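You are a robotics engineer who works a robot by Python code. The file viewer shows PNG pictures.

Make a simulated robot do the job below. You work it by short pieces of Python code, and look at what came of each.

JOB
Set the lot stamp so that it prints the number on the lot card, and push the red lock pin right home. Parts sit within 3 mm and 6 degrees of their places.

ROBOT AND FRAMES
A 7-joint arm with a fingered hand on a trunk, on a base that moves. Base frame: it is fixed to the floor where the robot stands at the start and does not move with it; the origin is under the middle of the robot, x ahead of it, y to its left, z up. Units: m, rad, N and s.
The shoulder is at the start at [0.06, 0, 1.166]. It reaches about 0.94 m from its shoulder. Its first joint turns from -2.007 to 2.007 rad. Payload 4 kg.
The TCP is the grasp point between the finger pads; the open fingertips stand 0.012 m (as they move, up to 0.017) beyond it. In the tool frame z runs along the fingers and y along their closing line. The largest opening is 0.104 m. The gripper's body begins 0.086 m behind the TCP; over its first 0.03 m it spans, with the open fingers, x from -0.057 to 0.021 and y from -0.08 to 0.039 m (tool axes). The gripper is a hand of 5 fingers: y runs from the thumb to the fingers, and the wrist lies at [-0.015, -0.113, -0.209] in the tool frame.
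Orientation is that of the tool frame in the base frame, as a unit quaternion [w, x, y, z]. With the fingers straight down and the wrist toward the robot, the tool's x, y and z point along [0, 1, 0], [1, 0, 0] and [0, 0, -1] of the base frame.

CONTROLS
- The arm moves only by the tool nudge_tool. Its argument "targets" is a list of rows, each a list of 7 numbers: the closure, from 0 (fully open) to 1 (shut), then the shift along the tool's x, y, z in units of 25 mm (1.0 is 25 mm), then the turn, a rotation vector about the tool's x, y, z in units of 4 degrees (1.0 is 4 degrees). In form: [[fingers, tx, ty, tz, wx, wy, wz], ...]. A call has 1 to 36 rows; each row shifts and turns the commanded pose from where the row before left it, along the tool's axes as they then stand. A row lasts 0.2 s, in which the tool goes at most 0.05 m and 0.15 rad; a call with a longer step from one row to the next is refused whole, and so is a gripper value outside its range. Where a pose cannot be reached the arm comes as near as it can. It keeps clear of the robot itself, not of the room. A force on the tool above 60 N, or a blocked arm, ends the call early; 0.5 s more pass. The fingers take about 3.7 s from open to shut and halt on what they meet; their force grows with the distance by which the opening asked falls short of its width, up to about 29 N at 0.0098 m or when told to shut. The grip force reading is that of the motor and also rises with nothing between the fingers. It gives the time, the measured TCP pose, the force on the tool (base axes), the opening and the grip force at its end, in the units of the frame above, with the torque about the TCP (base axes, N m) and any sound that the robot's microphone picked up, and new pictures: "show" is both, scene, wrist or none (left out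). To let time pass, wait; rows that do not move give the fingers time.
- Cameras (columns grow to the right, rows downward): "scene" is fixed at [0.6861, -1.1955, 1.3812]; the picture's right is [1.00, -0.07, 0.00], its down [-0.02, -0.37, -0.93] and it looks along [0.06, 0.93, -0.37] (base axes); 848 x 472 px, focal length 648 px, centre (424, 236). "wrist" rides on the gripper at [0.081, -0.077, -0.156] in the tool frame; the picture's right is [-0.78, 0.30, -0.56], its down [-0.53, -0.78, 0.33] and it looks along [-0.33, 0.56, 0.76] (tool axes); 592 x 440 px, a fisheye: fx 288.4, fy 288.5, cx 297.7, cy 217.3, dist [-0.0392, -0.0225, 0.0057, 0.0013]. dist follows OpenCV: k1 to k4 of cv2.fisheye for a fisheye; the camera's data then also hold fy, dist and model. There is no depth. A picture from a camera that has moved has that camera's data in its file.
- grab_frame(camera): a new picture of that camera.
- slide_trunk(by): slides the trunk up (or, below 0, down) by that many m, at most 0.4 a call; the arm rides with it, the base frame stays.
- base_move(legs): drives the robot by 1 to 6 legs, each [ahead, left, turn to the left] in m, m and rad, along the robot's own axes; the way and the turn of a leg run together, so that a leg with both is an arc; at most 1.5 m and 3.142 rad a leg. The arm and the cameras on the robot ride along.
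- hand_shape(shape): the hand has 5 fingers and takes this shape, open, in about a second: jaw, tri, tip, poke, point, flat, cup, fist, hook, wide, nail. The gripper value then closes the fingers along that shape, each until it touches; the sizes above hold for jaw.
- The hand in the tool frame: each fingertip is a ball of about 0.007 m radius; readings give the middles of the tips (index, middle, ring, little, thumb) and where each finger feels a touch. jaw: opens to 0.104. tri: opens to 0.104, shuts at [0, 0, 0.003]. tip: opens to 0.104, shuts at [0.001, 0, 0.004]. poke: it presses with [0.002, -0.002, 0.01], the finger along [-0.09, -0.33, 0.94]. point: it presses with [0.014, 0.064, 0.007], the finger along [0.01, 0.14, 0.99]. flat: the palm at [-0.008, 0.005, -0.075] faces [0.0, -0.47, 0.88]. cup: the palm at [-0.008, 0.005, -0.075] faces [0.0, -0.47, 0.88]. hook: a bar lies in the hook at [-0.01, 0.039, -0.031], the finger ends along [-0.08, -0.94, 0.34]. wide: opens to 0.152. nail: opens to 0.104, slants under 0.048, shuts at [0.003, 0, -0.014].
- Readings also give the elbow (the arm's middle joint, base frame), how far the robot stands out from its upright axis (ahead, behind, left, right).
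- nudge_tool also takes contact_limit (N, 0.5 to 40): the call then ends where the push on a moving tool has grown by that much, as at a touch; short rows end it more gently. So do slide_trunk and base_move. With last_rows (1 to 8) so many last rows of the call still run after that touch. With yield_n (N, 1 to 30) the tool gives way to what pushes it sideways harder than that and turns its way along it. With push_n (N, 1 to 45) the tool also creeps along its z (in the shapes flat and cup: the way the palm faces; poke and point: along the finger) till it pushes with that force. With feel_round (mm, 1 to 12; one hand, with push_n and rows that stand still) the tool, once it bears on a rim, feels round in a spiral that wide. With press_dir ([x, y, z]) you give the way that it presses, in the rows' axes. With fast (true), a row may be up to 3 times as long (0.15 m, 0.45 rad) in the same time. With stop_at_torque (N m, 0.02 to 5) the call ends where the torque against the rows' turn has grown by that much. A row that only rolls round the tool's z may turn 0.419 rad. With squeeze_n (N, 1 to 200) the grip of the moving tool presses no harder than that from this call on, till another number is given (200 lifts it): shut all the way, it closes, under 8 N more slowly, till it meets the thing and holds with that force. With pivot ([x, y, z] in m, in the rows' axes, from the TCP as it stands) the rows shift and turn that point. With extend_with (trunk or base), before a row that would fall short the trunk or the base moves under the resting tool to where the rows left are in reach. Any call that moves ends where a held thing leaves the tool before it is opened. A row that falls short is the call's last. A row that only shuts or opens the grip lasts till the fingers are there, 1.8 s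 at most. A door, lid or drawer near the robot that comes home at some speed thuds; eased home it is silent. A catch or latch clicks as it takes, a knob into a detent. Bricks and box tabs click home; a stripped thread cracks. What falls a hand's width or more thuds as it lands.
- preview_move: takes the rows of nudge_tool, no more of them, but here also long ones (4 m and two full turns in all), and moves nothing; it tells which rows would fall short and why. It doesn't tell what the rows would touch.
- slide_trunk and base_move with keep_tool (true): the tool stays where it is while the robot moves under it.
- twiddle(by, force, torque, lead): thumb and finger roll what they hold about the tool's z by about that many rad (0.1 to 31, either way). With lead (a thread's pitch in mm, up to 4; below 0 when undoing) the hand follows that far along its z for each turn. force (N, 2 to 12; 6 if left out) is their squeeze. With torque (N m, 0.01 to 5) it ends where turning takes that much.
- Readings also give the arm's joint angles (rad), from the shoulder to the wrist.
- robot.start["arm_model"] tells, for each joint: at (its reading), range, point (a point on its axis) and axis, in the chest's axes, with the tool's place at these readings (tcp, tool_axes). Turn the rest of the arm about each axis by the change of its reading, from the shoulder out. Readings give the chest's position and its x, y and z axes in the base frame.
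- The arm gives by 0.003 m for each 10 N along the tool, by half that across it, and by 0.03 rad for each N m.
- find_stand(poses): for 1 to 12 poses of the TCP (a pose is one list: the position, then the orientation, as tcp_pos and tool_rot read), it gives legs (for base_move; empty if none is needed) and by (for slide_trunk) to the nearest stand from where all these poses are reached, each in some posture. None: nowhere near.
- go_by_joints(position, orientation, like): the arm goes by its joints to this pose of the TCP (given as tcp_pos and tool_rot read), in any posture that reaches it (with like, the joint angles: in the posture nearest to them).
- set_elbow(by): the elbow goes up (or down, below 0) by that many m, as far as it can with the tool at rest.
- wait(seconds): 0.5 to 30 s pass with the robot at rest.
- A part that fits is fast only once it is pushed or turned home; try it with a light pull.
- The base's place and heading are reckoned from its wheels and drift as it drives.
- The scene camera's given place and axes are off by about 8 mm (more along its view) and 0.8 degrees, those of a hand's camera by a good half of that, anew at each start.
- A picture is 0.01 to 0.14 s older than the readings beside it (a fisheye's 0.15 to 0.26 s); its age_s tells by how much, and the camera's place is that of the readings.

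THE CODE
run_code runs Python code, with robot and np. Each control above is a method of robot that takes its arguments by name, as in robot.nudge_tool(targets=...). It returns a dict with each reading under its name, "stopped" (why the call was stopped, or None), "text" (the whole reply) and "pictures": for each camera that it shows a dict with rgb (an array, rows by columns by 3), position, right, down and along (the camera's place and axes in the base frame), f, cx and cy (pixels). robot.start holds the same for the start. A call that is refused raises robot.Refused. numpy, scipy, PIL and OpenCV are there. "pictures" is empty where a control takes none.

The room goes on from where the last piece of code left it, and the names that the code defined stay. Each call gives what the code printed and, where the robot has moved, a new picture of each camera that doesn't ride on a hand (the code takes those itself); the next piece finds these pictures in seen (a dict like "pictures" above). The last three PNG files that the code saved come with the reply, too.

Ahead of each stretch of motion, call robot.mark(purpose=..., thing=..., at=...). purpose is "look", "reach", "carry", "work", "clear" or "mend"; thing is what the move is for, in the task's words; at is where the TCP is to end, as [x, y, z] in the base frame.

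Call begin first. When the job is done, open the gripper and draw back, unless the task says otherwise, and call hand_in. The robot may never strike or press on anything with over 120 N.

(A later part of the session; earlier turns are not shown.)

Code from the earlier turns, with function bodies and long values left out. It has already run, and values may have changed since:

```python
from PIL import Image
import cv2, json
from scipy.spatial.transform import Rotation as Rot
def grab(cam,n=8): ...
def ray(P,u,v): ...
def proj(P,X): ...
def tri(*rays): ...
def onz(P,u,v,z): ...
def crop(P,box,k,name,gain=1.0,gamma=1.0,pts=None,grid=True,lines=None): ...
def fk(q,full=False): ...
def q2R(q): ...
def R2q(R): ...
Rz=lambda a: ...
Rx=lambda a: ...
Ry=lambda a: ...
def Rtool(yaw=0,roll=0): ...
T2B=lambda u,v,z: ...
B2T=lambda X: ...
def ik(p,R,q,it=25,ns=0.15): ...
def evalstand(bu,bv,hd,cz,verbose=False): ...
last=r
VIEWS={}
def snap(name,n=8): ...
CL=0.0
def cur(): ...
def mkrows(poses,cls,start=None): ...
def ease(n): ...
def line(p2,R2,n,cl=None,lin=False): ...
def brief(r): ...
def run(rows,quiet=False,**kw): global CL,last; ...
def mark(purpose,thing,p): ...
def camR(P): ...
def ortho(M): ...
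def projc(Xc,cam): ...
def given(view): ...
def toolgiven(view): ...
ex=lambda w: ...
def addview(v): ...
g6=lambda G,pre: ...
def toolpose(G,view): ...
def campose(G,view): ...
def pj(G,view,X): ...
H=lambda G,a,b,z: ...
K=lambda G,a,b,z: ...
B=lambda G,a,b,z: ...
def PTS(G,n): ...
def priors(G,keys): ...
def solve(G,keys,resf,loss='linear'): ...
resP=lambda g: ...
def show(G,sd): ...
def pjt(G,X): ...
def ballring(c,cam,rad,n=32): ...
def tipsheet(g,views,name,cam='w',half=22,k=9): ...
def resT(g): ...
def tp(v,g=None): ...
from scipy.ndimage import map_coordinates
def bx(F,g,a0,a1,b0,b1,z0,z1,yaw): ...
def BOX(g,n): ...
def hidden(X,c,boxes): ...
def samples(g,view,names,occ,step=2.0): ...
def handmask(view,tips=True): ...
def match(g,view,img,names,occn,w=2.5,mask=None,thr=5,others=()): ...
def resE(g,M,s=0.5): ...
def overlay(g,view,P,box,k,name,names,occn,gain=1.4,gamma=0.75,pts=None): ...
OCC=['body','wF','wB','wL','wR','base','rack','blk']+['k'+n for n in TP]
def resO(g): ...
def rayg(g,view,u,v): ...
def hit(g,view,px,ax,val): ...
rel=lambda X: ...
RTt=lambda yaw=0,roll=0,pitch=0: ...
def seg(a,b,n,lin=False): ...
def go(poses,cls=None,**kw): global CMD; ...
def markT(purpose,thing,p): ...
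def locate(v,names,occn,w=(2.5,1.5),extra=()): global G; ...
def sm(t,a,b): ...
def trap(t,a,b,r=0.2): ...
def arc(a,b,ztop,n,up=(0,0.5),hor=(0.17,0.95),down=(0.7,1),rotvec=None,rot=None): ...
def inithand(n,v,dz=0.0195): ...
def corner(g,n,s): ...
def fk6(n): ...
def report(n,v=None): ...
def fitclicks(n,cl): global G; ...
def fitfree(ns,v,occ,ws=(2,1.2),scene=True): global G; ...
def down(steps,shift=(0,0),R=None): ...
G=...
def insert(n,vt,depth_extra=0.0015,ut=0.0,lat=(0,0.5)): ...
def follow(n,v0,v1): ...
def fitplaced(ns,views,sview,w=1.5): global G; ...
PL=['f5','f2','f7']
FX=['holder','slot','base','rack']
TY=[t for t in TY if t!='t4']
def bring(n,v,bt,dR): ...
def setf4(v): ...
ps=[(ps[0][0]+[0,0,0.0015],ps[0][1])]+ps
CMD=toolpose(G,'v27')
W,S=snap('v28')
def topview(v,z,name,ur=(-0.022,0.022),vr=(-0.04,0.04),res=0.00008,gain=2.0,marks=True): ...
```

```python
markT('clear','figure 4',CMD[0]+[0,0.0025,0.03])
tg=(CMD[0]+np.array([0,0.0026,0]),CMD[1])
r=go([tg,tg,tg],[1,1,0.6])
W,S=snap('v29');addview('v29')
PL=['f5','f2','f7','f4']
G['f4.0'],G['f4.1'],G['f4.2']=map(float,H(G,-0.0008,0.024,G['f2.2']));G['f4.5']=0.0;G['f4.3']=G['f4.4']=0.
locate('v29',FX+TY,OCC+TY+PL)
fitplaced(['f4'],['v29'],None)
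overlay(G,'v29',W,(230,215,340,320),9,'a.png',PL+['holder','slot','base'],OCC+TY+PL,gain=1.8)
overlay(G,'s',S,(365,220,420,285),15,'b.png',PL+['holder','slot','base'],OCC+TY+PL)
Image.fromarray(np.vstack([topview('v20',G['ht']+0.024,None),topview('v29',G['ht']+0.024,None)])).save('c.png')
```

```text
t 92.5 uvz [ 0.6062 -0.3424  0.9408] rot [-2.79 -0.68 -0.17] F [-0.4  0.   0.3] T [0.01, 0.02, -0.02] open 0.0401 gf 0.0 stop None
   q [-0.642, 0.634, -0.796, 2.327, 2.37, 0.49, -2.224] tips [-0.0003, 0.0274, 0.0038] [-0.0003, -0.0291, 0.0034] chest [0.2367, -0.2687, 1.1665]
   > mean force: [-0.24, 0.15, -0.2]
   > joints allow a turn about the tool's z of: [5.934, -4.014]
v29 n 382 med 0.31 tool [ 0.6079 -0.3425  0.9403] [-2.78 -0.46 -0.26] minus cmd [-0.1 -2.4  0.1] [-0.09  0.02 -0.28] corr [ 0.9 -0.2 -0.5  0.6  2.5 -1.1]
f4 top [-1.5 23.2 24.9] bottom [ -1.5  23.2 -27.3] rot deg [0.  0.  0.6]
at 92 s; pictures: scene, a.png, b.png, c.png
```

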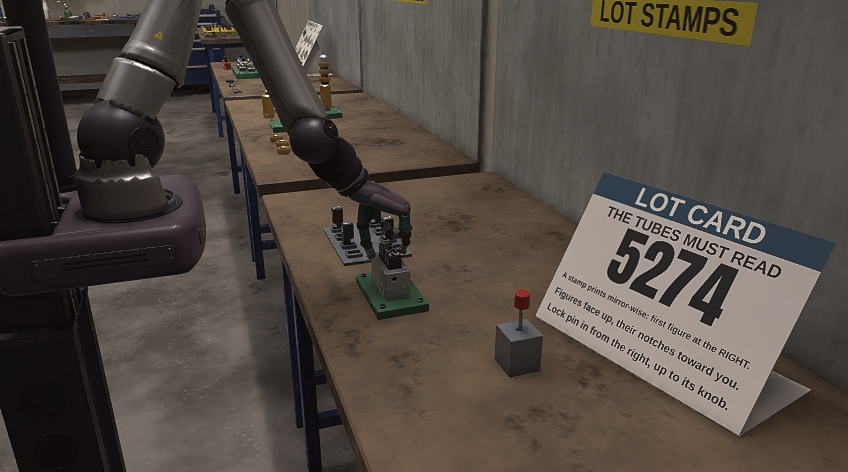

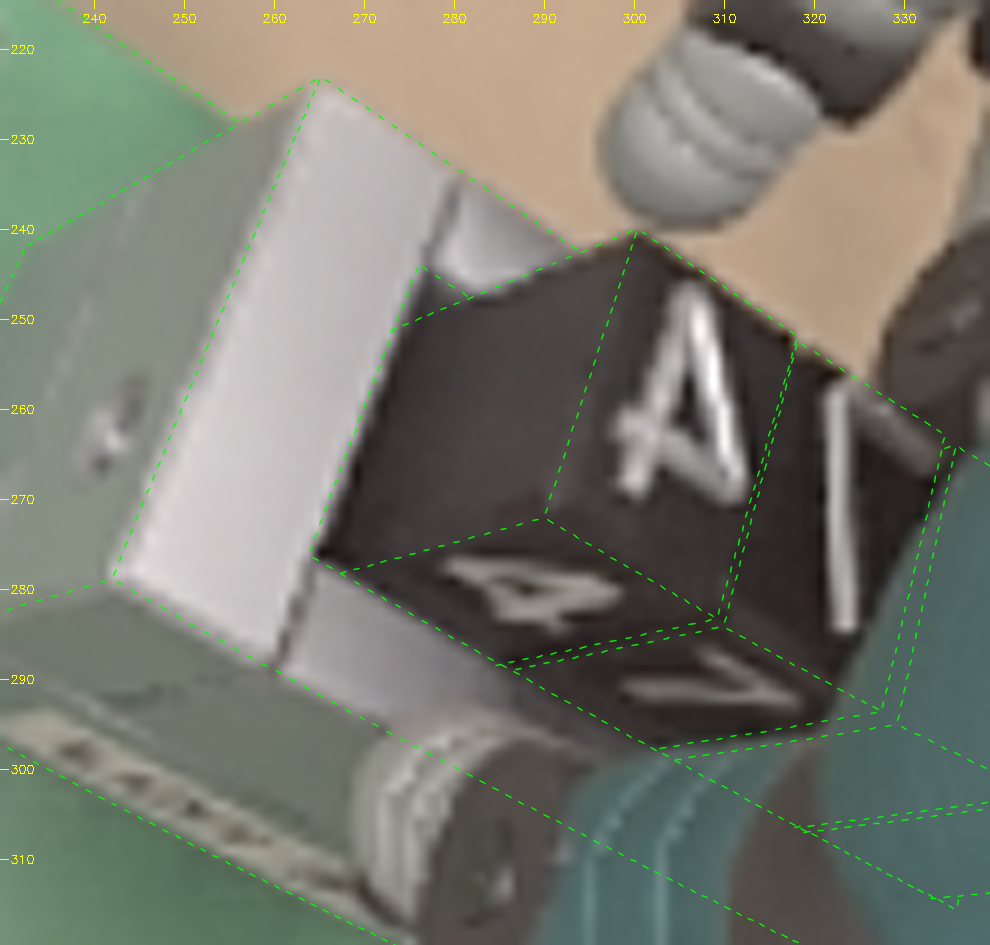

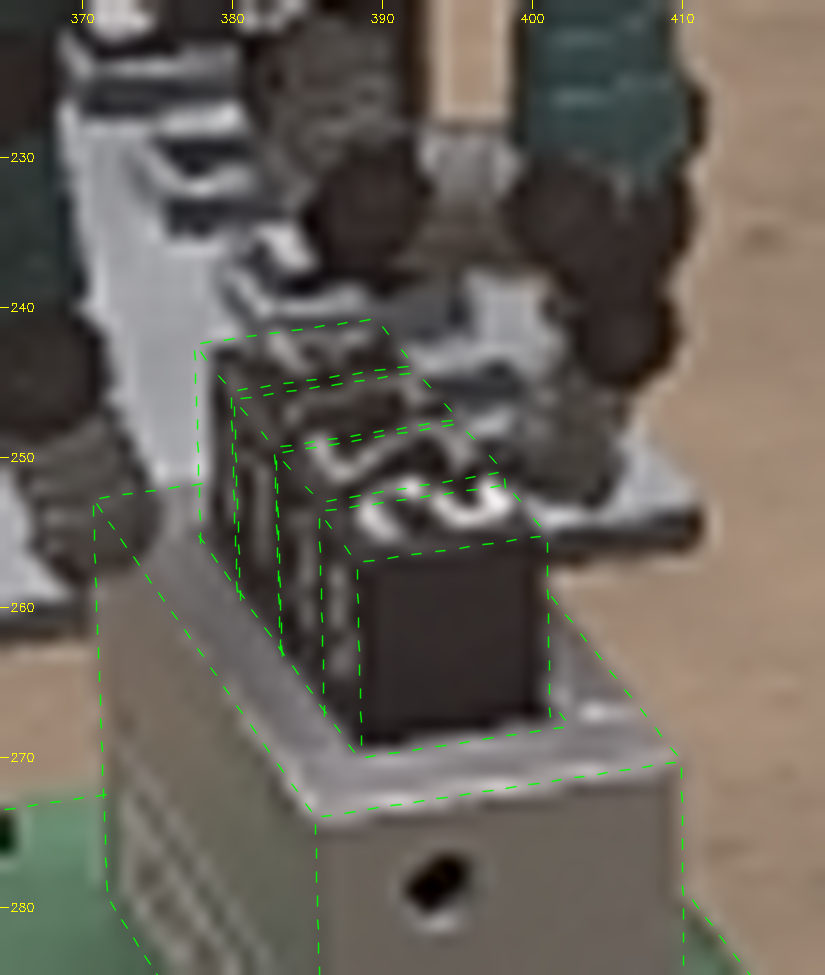

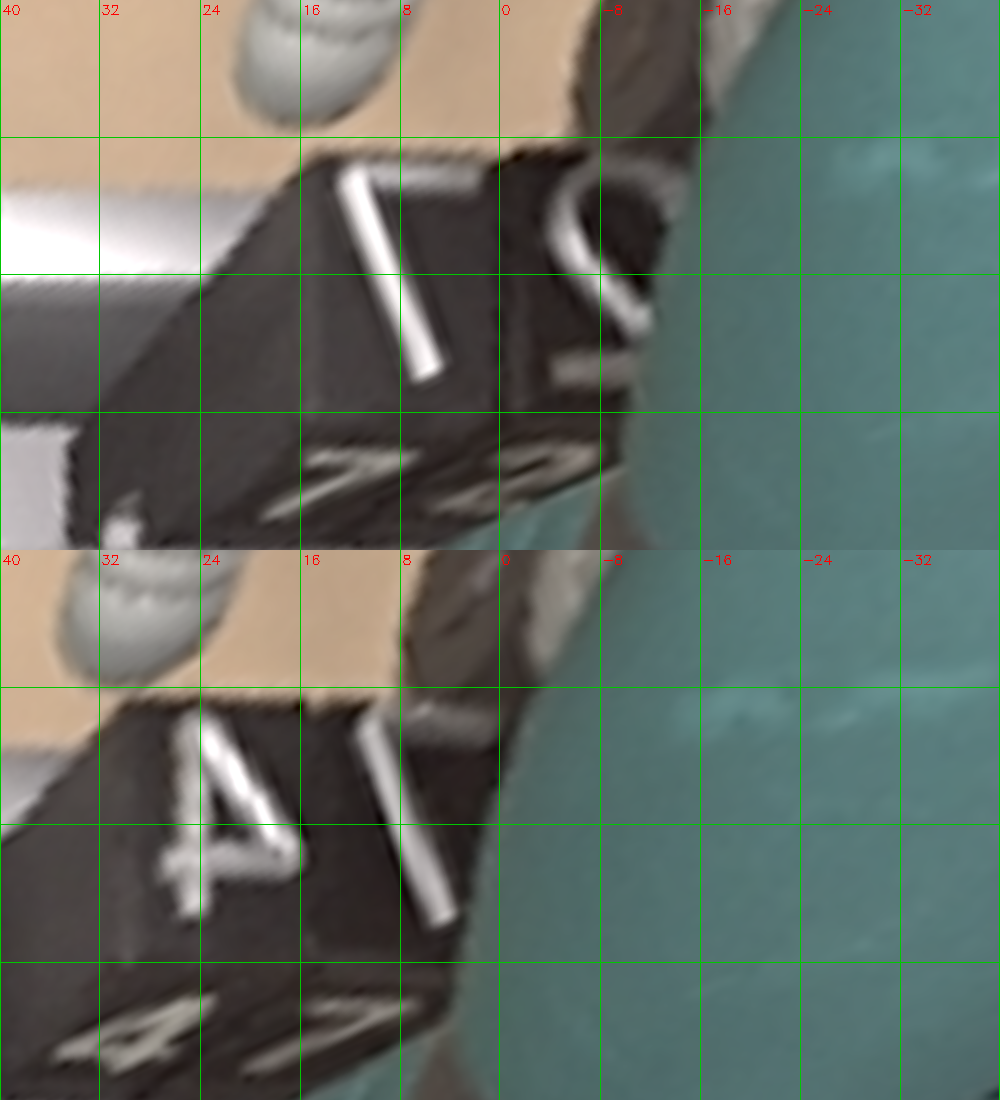

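```python
CMD=toolpose(G,'v29')
kt,e=tri(rayg(G,'s',522,292.8),rayg(G,'v0',357.7,89.7));print(kt,e)
tg=(np.array([0.622,-0.385,1.0]),RTt(0,-7))
ps=arc(CMD,tg,1.0,7,up=(0,0.9),hor=(0.35,1),down=(0.9,1))
go(ps,0.56)
W,S=snap('v30');addview('v30')
locate('v30',FX+TY,OCC+TY+PL,w=(2.5,2,1.5))
overlay(G,'v30',W,(140,200,310,350),7,'a.png',PL+['holder','slot','base'],OCC+TY+PL,gain=1.8)
overlay(G,'s',S,(365,225,420,290),15,'b.png',PL+['holder','slot','base'],OCC+TY+PL)
Image.fromarray(np.vstack([topview('v30',G['ht']+0.024,None,marks=False),topview('v30',G['ht']+0.024,None),topview('v9',G['ht']+0.024,None)])).save('c.png')
```

```text
[ 0.7173008  -0.63385014  0.97777923] [0.0003, 0.0003]
t 94.4 uvz [ 0.6215 -0.3849  1.    ] rot [-7.14 -0.08 -0.22] F [ 0.2  0.2 -0.6] T [-0.02, 0.01, 0.0] open 0.0434 gf 0.1 stop None
   q [-0.494, 0.38, -0.728, 2.258, 1.923, 0.236, -2.012] tips [0.0003, 0.0303, 0.0035] [0.0005, -0.0312, 0.0031] chest [0.2372, -0.269, 1.1662]
   > joints allow a turn about the tool's z of: [6.109, -3.84]
v30 n 439 med 0.17 tool [ 0.6215 -0.3827  1.0013] [-7.    0.12 -0.22] minus cmd [-0.5  2.3  1.3] [ 0.    0.11 -0.23] corr [-0.7  3.1  1.   3.   2.6 -2.7]
at 94 s; pictures: scene, a.png, b.png, c.png
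```

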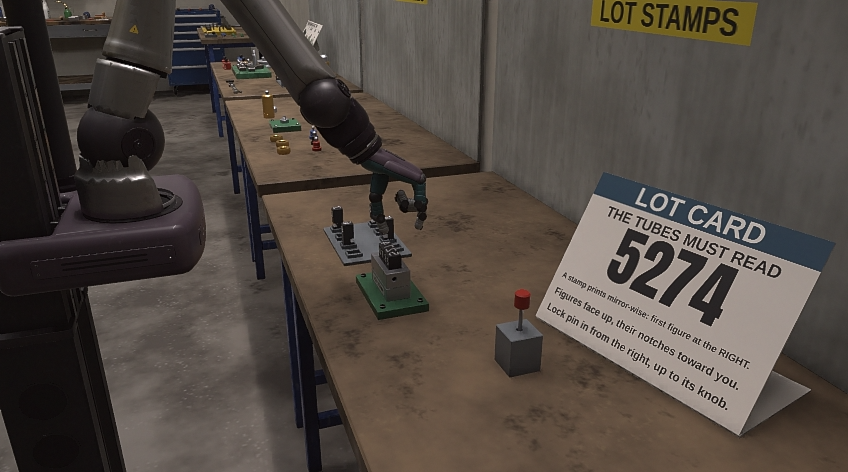

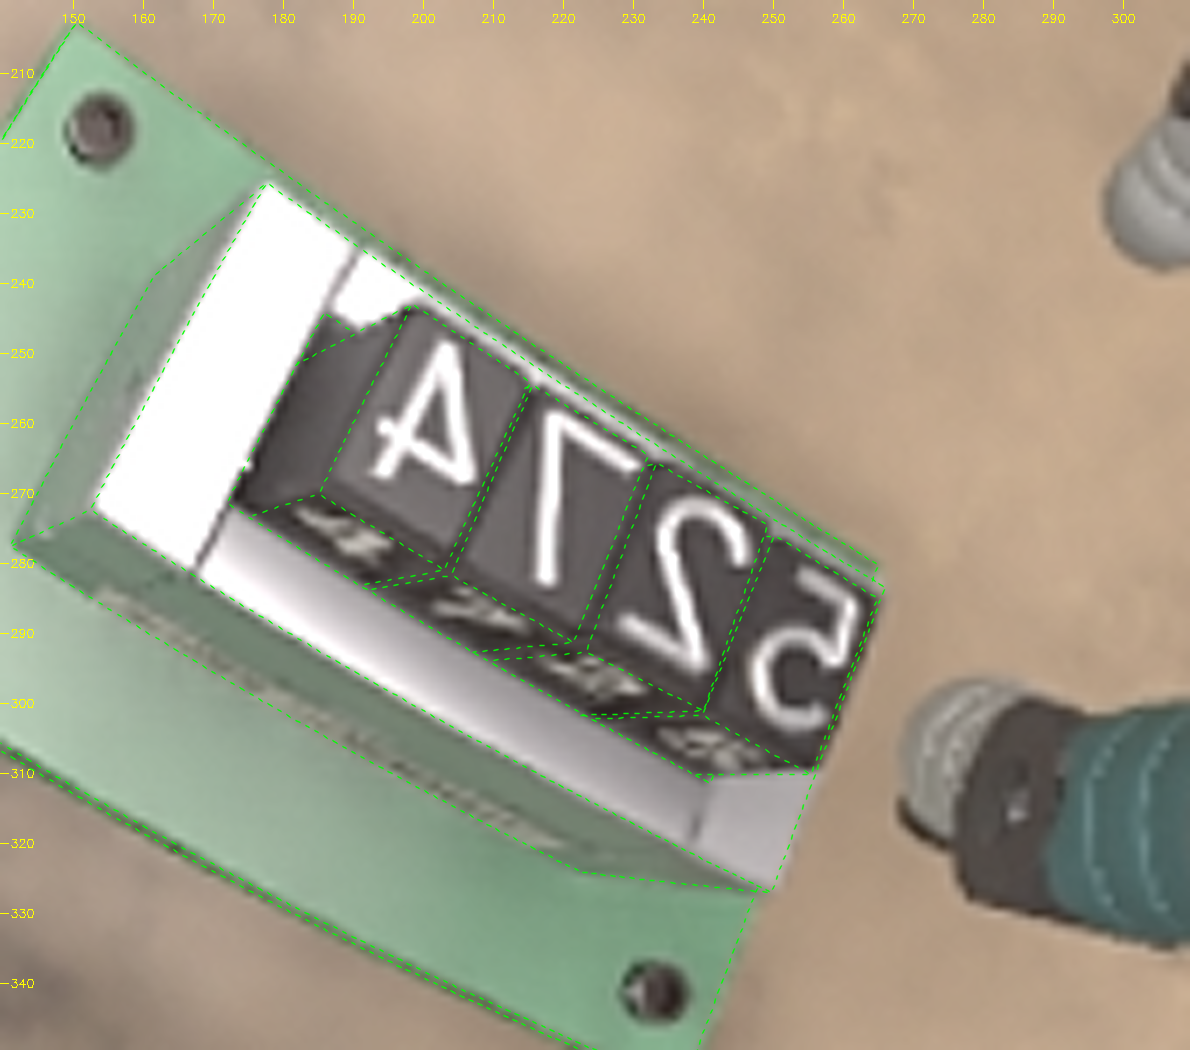

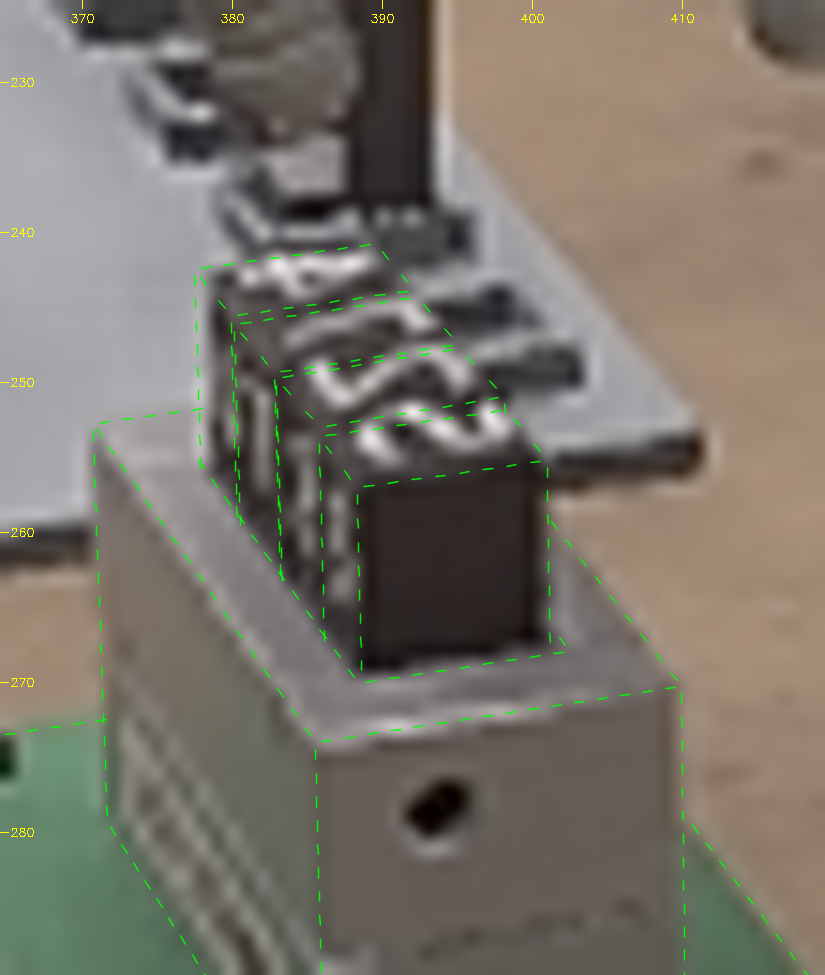

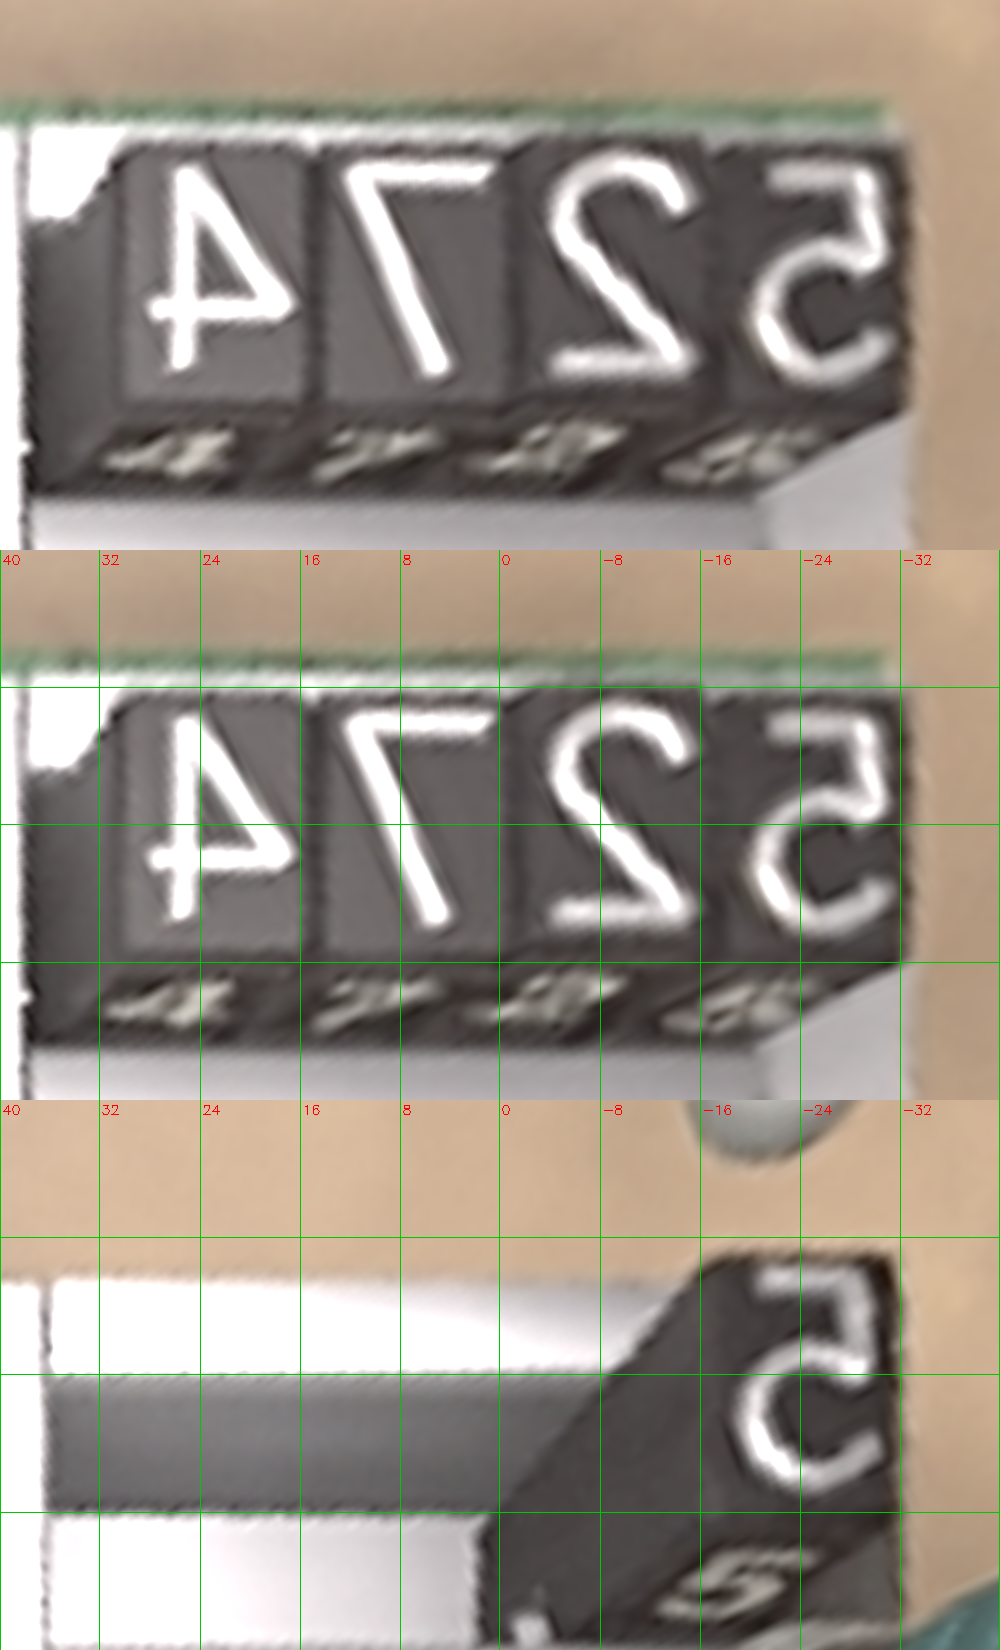

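```python
for n,(a,b) in dict(f4=(-0.0012,0.0229),f7=(-0.001,0.007),f2=(-0.0005,-0.0088),f5=(-0.001,-0.0248)).items():
    G[n+'.0'],G[n+'.1'],G[n+'.2']=map(float,H(G,a,b,G['ht']-0.002));G[n+'.5']=0.
PICKROLL=-30
Rp=RTt(0,PICKROLL);kc=np.array([0.7173,-0.6336,0.968])
markT('reach','red lock pin',kc)
tg=(kc+[0.001,0,0]-0.042*Rp[:,2],Rp)
CMD=toolpose(G,'v30')
ps=seg(CMD,tg,10);s=ease(10)
ps=[(p+[0,0,0.012*np.sin(np.pi*x)],R) for (p,R),x in zip(ps,s)]
rows=mkrows(ps,[CL]*len(ps),CMD);print(np.abs(np.array(rows)).max(0).round(2));pv=robot.preview_move(targets=rows)['text'];print(pv)
assert 'every row is in reach' in pv
go(ps,0.58)
W,S=snap('v31');addview('v31')
overlay(G,'v31',W,(0,0,592,440),2,'a.png',PL+FX+['blk'],OCC+TY+PL,gain=1.3)
overlay(G,'v31',W,(200,190,400,350),6,'b.png',['blk'],OCC,gain=1.5)
overlay(G,'s',S,(470,230,560,385),8,'c.png',['blk'],OCC)
```

```text
[0.56 1.22 0.53 0.53 0.01 0.78 0.01]
every row is in reach
fingertips at the last pose, as now bent (base frame): [[0.887, -0.39, 1.001], [0.85, -0.383, 1.049], [0.849, -0.392, 1.065], [0.85, -0.399, 1.076], [0.828, -0.407, 1.001]]
t 97.7 uvz [ 0.7189 -0.6148  1.0046] rot [-29.98  -0.17  -0.13] F [0.7 0.  0.2] T [-0.02, 0.05, 0.0] open 0.0426 gf 0.1 stop None
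   q [-0.133, 0.782, -0.801, 1.791, 1.906, 0.326, -2.238] tips [-0.0004, 0.0297, 0.0042] [-0.0003, -0.0299, 0.0028] chest [0.2375, -0.269, 1.1664]
   > joints allow a turn about the tool's z of: [6.283, -2.967]
at 98 s; pictures: scene, a.png, b.png, c.png
```

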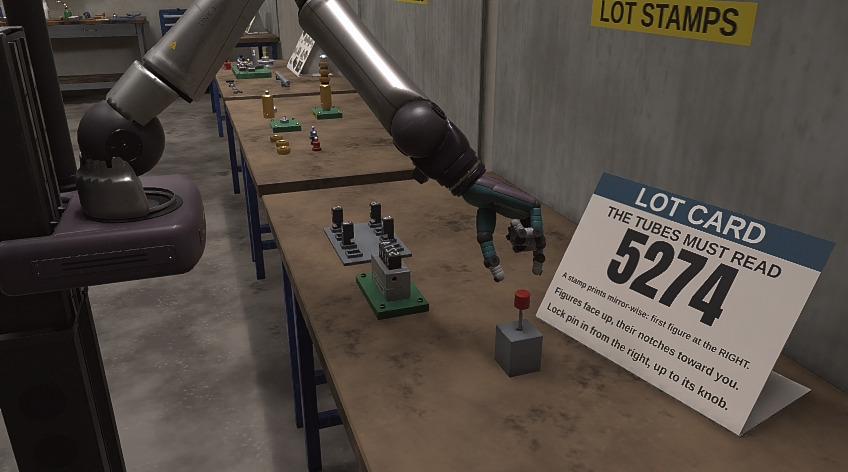

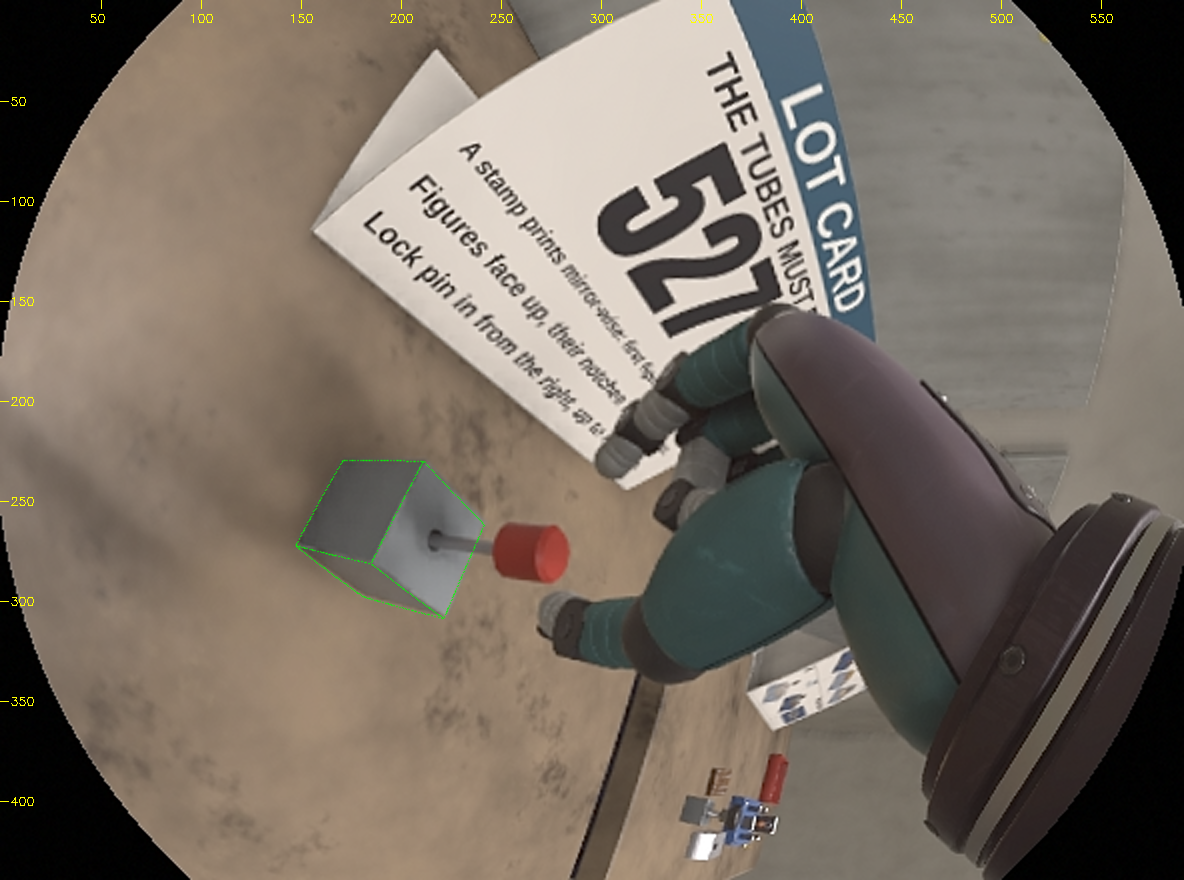

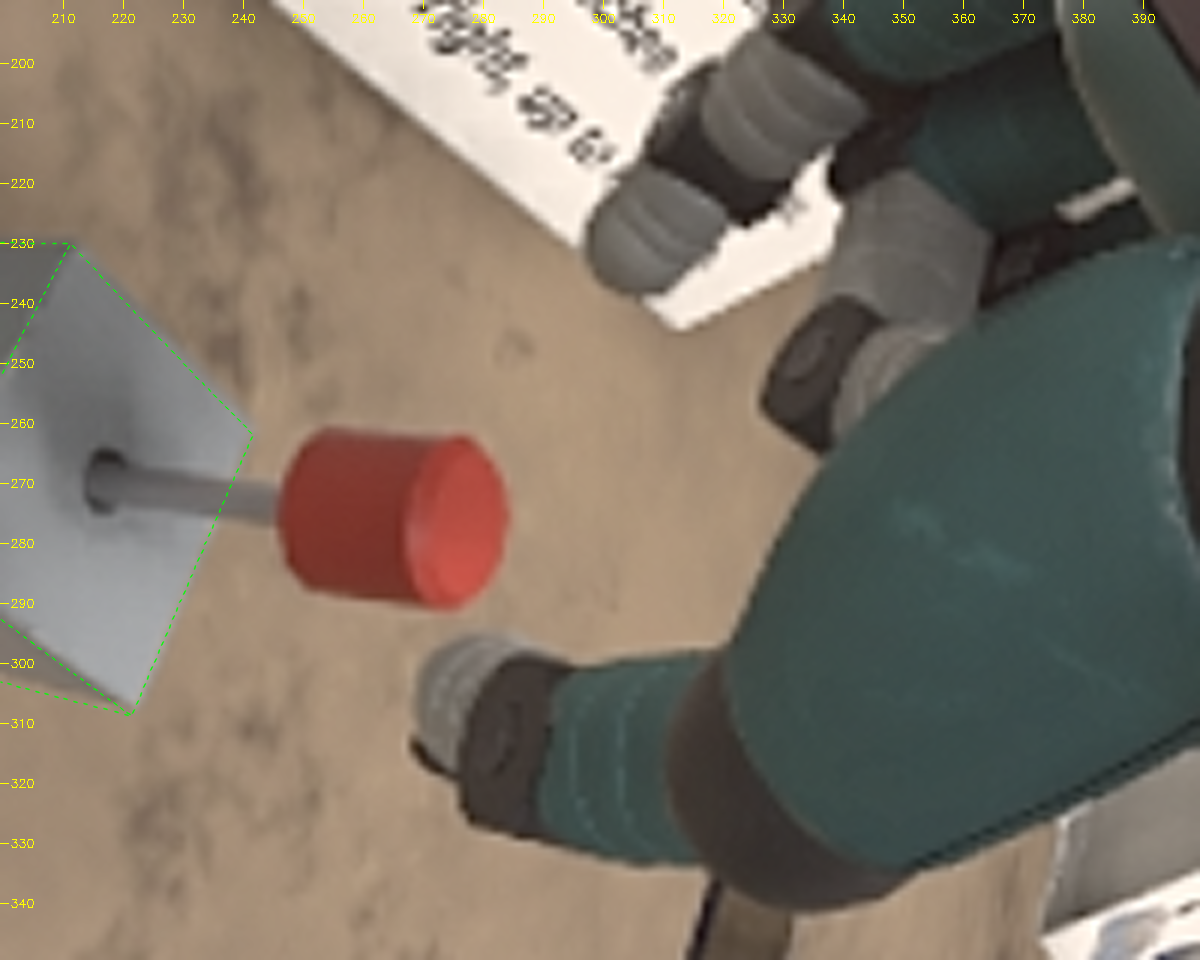

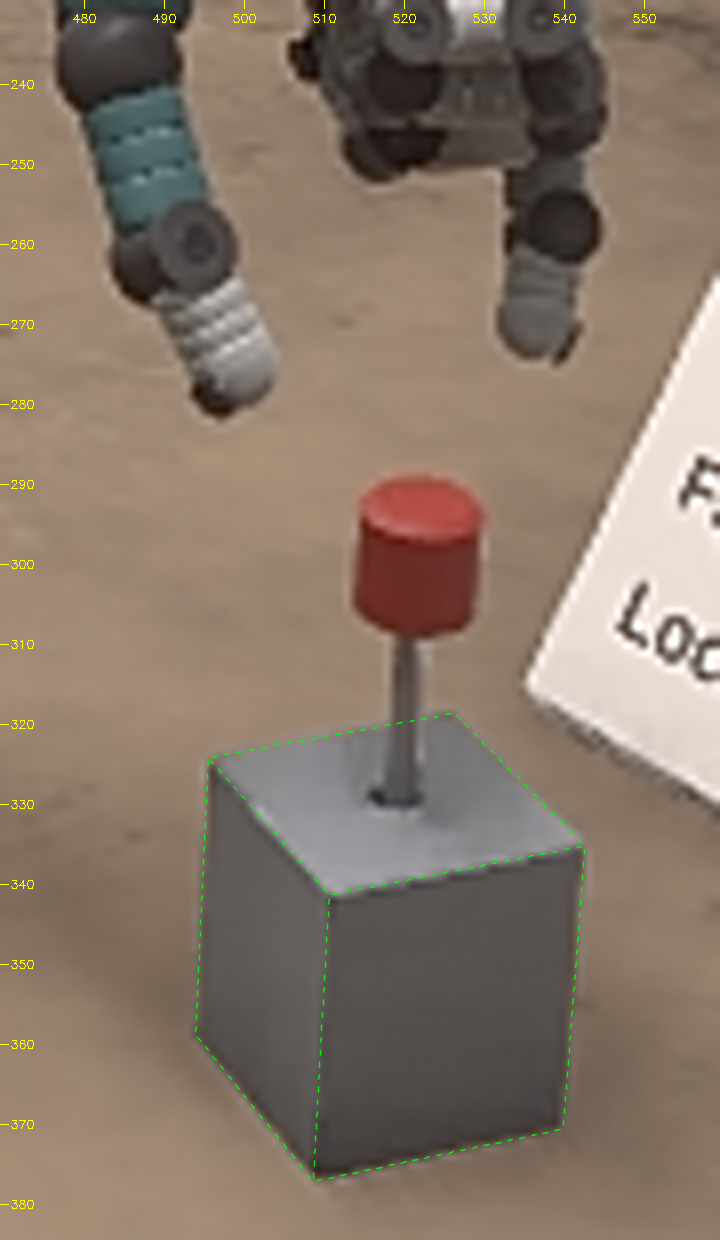

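```python
G.update(kr=0.0102,kh=0.0103,pr=0.0025,pl=0.09)
def setpin(c,d):
    d=np.array(d,float);d/=np.linalg.norm(d)
    for i in range(3): G['pc%d'%i]=float(c[i]);G['pd%d'%i]=float(d[i])
def getpin(g):
    c=np.array([g['pc%d'%i] for i in range(3)]);d=np.array([g['pd%d'%i] for i in range(3)]);return c,d/np.linalg.norm(d)
def pinpts(g,view,spec):
    # spec rows: part(0 knob,1 shaft), s(0..1), angle
    c,d=getpin(g);cam=campose(g,view)[0]
    w=cam-c;w=w-d*(w@d);w/=np.linalg.norm(w);a=np.cross(d,w)
    part,s,an=spec.T
    rad=np.where(part==0,g['kr'],g['pr']);ax=np.where(part==0,(2*s-1)*g['kh'],g['kh']+s*g['pl'])
    return c+np.outer(ax,d)+rad[:,None]*(np.outer(np.cos(an),a)+np.outer(np.sin(an),w))
def pinspec(g,view,smin,smax,tip):
    c,d=getpin(g);cam=campose(g,view)[0];sp=[];dsp=[]
    for an in(0,np.pi):
        for s in np.linspace(.12,.88,8): sp.append((0,s,an));dsp.append((0,1e-3,0))
        for s in np.linspace(smin,smax,max(3,int((smax-smin)*40))): sp.append((1,s,an));dsp.append((0,1e-3,0))
    for s in(0,1):
        e=c+(2*s-1)*g['kh']*d;facing=((cam-e)@d)*(2*s-1)>0
        for an in np.linspace(.3,np.pi-.3,12): sp.append((0,s,-an if facing else an));dsp.append((0,0,1e-3))
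    if tip:
        e=c+(g['kh']+g['pl'])*d;facing=((cam-e)@d)>0
        for an in np.linspace(1.0,np.pi-1.0,4): sp.append((1,1,-an if facing else an));dsp.append((0,0,1e-3))
    return np.array(sp,float),np.array(dsp)
def pinmatch(g,view,img,smin,smax,tip,w=2.5,mask=None):
    sp,dsp=pinspec(g,view,smin,smax,tip)
    p=pj(g,view,pinpts(g,view,sp));t=pj(g,view,pinpts(g,view,sp+dsp))-p;t/=np.linalg.norm(t,axis=1)[:,None];nr=np.c_[-t[:,1],t[:,0]]
    red=(img[...,0]-img[...,1])/(img[...,0]+img[...,1]+20)*200
    keep=[];q=[]
    for i in range(len(p)):
        if mask is not None and mask(p[i]): continue
        ww=w if sp[i,0]==0 or dsp[i,2] else min(w,1.5)
        ss=np.arange(-ww-1,ww+1.01,0.25);sc=ss[2:-2]
        Q=p[i]+ss[:,None,None]*nr[i]+np.array([-.7,0,.7])[None,:,None]*t[i]
        ch=[red] if sp[i,0]==0 else [img[...,c] for c in range(3)]
        pr=np.stack([map_coordinates(x,[Q[...,1],Q[...,0]],order=1).mean(1) for x in ch],-1)
        gr=np.linalg.norm(pr[4:]-pr[:-4],axis=1)/len(ch)**.5
        j=np.argmax(gr*np.exp(-0.5*(sc/ww)**2))
        while 0<j<len(sc)-1 and max(gr[j-1],gr[j+1])>gr[j]: j+=1 if gr[j+1]>gr[j-1] else -1
        if j<1 or j>len(sc)-2 or gr[j]<5: continue
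        a=b=j
        while a>0 and gr[a-1]>0.5*gr[j] and j-a<5:a-=1
        while b<len(sc)-1 and gr[b+1]>0.5*gr[j] and b-j<5:b+=1
        k=gr[a:b+1]-0.5*gr[j];keep.append(i);q.append(p[i]+nr[i]*(k*sc[a:b+1]).sum()/k.sum())
    return (view,sp[keep],np.array(q),nr[keep])
def resPin(g,M): return np.concatenate([((pj(g,v,pinpts(g,v,sp))-q)*nr).sum(1)/0.4 for v,sp,q,nr in M if len(sp)])
PK=['pc0','pc1','pc2','pd0','pd1','pd2']
unit=lambda g:[(np.linalg.norm([g['pd%d'%i] for i in range(3)])-1)*1e3]
def pinover(view,P,box,k,name,smax=1,tip=True,gain=1.5,pts=None,boxes=()):
    sp,dsp=pinspec(G,view,0.02,smax,tip);p=pj(G,view,pinpts(G,view,sp));t=pj(G,view,pinpts(G,view,sp+dsp))-p;t/=np.linalg.norm(t,axis=1)[:,None]
    lines=[[a-0.4*b,a+0.4*b] for a,b in zip(p,t)]
    if boxes:
        E=samples(G,view,boxes,[BOX(G,n) for n in OCC+PL],1.5);lines+=[[p-0.35*t,p+0.35*t] for e in E for p,t in zip(e[2],e[3])]
    crop(P,box,k,name,gain=gain,gamma=0.75,lines=lines,pts=pts)
locate('v31',['blk'],OCC,w=(2,1.5))
kt,e=tri(rayg(G,'s',522,292.8),rayg(G,'v31',275.5,276.5));print(kt,e)
setpin(kt-[0,0,0.0103],[0,0.02,-1])
for w in(2.5,1.5):
    M=[pinmatch(G,'v31',W['rgb'],0.1,0.38,False,w),pinmatch(G,'s',S['rgb'],0.1,0.38,False,w),pinmatch(G,'v1',VIEWS['v1']['w']['rgb'],0.15,0.36,False,w)]
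    G,sd,r=solve(G,PK+['kr','kh','pr'],lambda g:np.r_[resPin(g,M),unit(g)],loss='soft_l1')
show(G,sd);print(np.median(abs(r.fun))*0.4)
pinover('v31',W,(205,240,300,315),10,'a.png',0.42,False)
pinover('s',S,(490,255,550,340),10,'b.png',0.42,False,pts=[pj(G,'s',toolpose(G,'v31')[0]+toolpose(G,'v31')[1]@np.array(last['fingertips'][i]))[0] for i in(0,4)])
```

```text
v31 n 126 med 0.14 tool [ 0.7194 -0.6142  1.0046] [-29.84  -0.07  -0.06] minus cmd [ 1.1 -1.6  0.2] [ 0.16 -0.08 -0.04] corr [-0.9 -0.3 -0.3  0.2  0.3 -0.2]
[ 0.71780933 -0.63327323  0.97778448] [0.0, 0.0]
pc0=717.6(0.1)  pc1=-633.8(0.1)  pc2=968.3(0.1)  pd0=-6.3(3.3)  pd1=19.0(4.5)  pd2=-999.8(1.0)  kr=10.2(0.1)  kh=9.9(0.1)  pr=2.7(0.1)
0.16609641593788385
at 98 s; pictures: a.png, b.png
```

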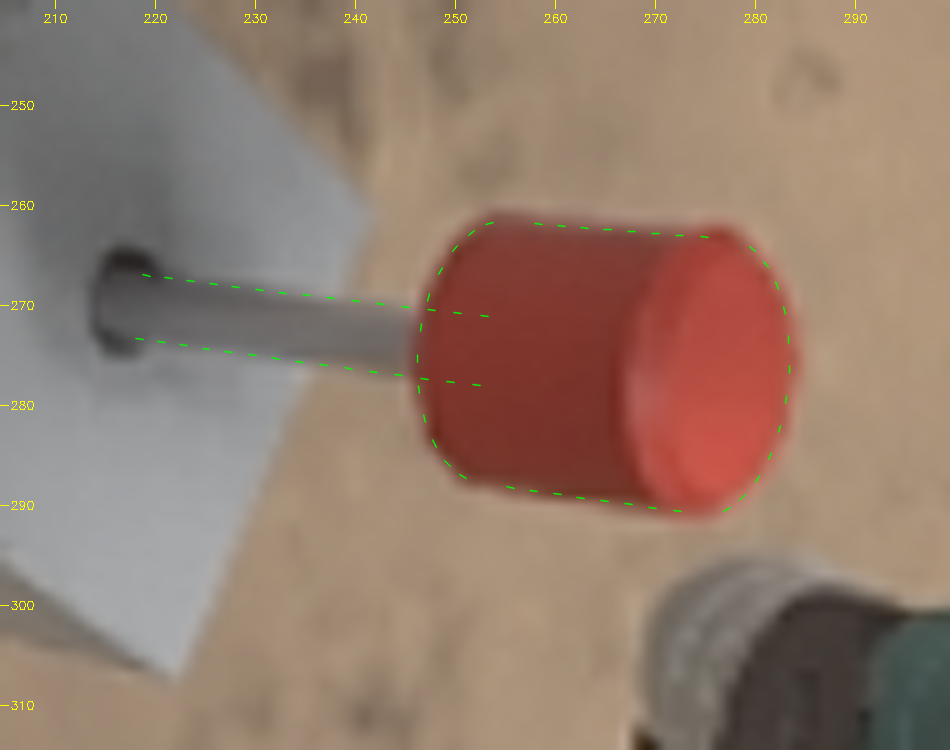

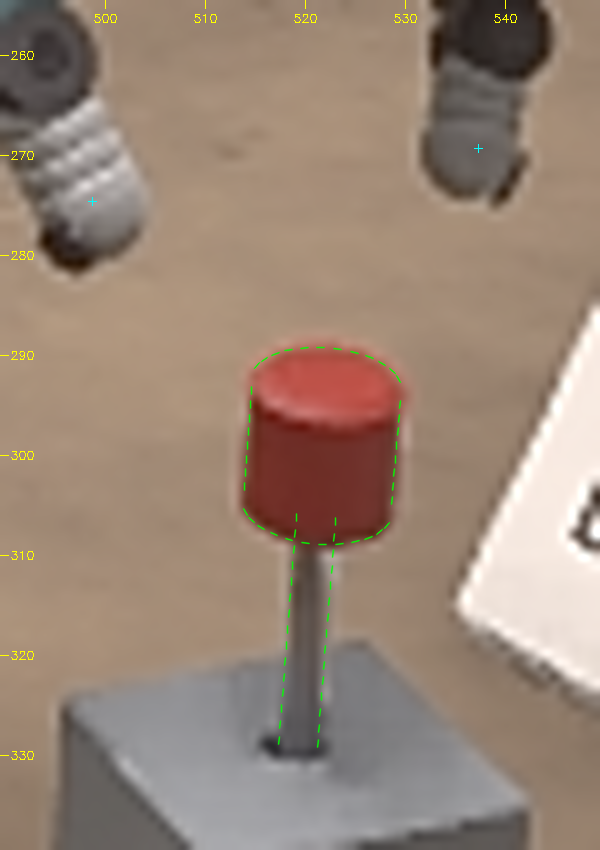

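```python
kc,kd=getpin(G);PIN0=(kc.copy(),kd.copy())
pinch=np.array([0.0003,-0.0012,0.0033])
CMD=toolpose(G,'v31')
tgp=(kc+[0,0,0.0008]-Rp@pinch,Rp)
go(seg(CMD,tgp,5),[0.6,0.62,0.64,0.66,0.68])
W,S=snap('v32');addview('v32')
def locpin(v):
    global G
    ks=['%s_%d'%(v,i) for i in range(6)]
    for w in(2.5,1.5):
        M=match(G,v,VIEWS[v]['w']['rgb'],['blk'],OCC,w,handmask(v));hm=handmask(v)
        MP=[pinmatch(G,v,VIEWS[v]['w']['rgb'],0.1,0.38,False,w,lambda p:hm[int(p[1]),int(p[0])] and p[1]>265)]
        G,sd,r=solve(G,ks,lambda g:np.r_[resE(g,M),resPin(g,MP)],loss='soft_l1')
    p,R=toolpose(G,v);print('knob in tool',(R.T@(getpin(G)[0]-p)*1000).round(1),'to go',((tgp[0]-p)*1000).round(1),tp(v))
locpin('v32')
pinover('v32',W,(230,215,340,320),9,'a.png',0.42,False,boxes=['blk'])
pinover('s',S,(490,265,550,340),10,'b.png',0.42,False,pts=[pj(G,'s',toolpose(G,'v32')[0]+toolpose(G,'v32')[1]@np.array(last['fingertips'][i]))[0] for i in(0,4)])
```

```text
t 99.2 uvz [ 0.7187 -0.6331  0.9729] rot [-3.042e+01  2.200e-01 -3.000e-02] F [-0.6  0.9  0.1] T [0.01, -0.01, -0.01] open 0.031 gf 0.2 stop None
   q [-0.11, 0.899, -0.831, 1.765, 2.068, 0.401, -2.347] tips [0.0017, 0.0241, 0.0047] [-0.0006, -0.0238, 0.0024] chest [0.2376, -0.269, 1.1664]
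   > joints allow a turn about the tool's z of: [6.283, -2.793]
knob in tool [ 0.6 -1.3  4. ] to go [-0.1 -0.   0.1] (array([ 0.71893618, -0.63234308,  0.97203741]), array([-30.20245443,   0.23385584,  -0.04305497]))
at 99 s; pictures: scene, a.png, b.png
```

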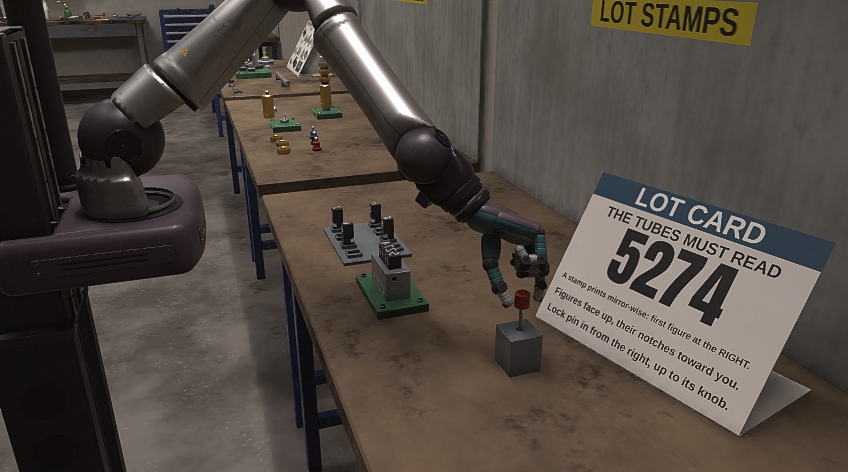

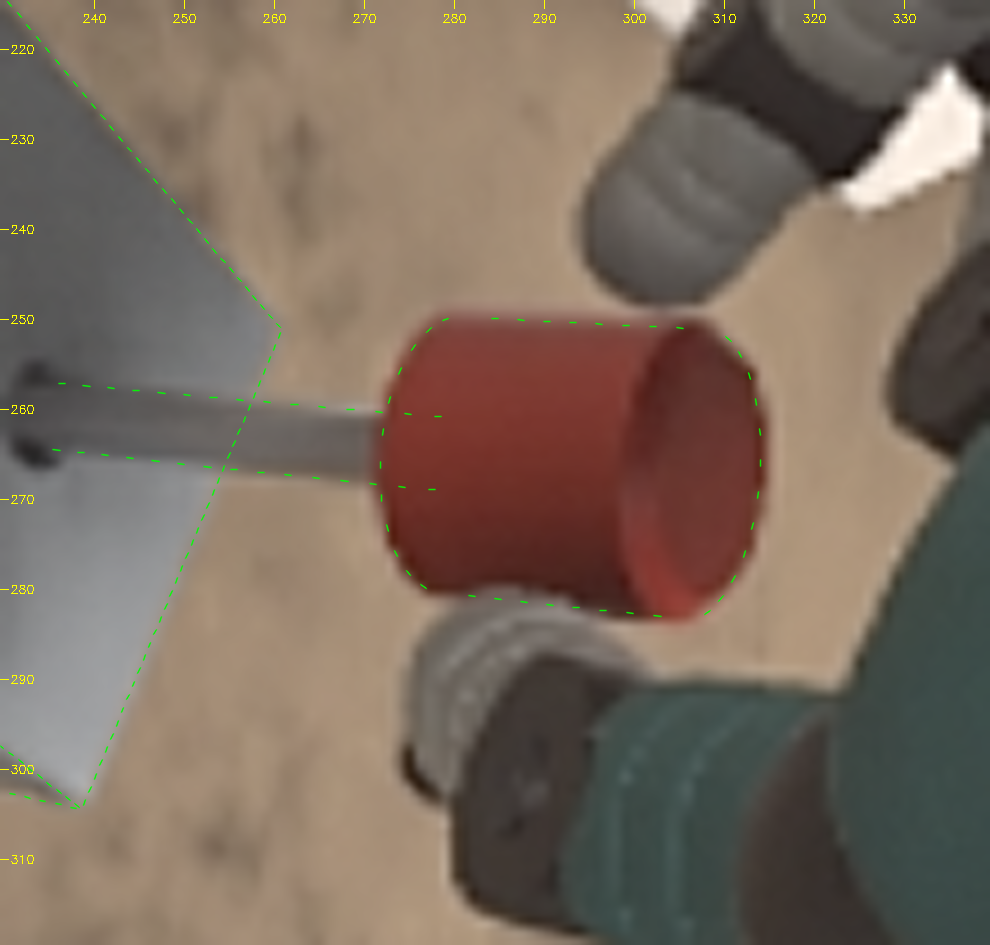

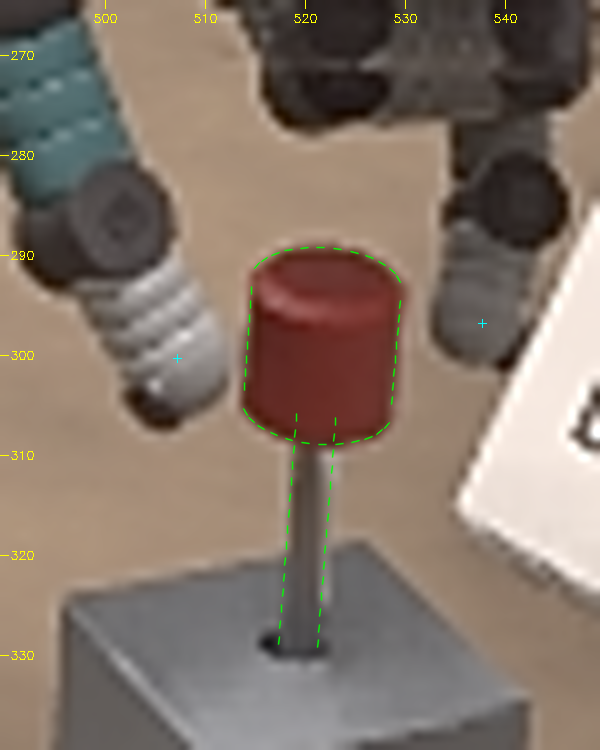

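```python
go([CMD,CMD],[1,1],squeeze_n=8)
W,S=snap('v33');addview('v33')
locate('v33',['blk'],OCC,w=(2,1.5))
pinover('v33',W,(230,215,340,320),9,'a.png',0.42,False,boxes=['blk'])
pinover('s',S,(490,265,550,340),10,'b.png',0.42,False,pts=[pj(G,'s',toolpose(G,'v33')[0]+toolpose(G,'v33')[1]@np.array(last['fingertips'][i]))[0] for i in(0,4)])
```

```text
t 101.1 uvz [ 0.7187 -0.6334  0.9715] rot [-3.042e+01  2.200e-01 -3.000e-02] F [-0.   0.3 -0.1] T [-0.02, 0.0, 0.0] open 0.0173 gf 8.0 stop None
   q [-0.112, 0.901, -0.833, 1.765, 2.072, 0.401, -2.351] tips [0.0007, 0.0143, 0.0038] [0.0001, -0.0165, 0.0028] chest [0.2376, -0.269, 1.1664]
   > mean force: [0.09, 0.05, -0.13]
   > touch: [[0.0009, 0.0103, 0.0041], -, -, -, [0.0003, -0.0104, 0.0026]]
   > joints allow a turn about the tool's z of: [6.283, -2.793]
v33 n 144 med 0.14 tool [ 0.719  -0.6318  0.9712] [-30.3    0.24  -0.06] minus cmd [ 0.3  0.6 -0.9] [-0.3   0.21 -0.12] corr [ 0.8  0.2  0.4  0.2 -0.4 -1. ]
at 101 s; pictures: scene, a.png, b.png
```

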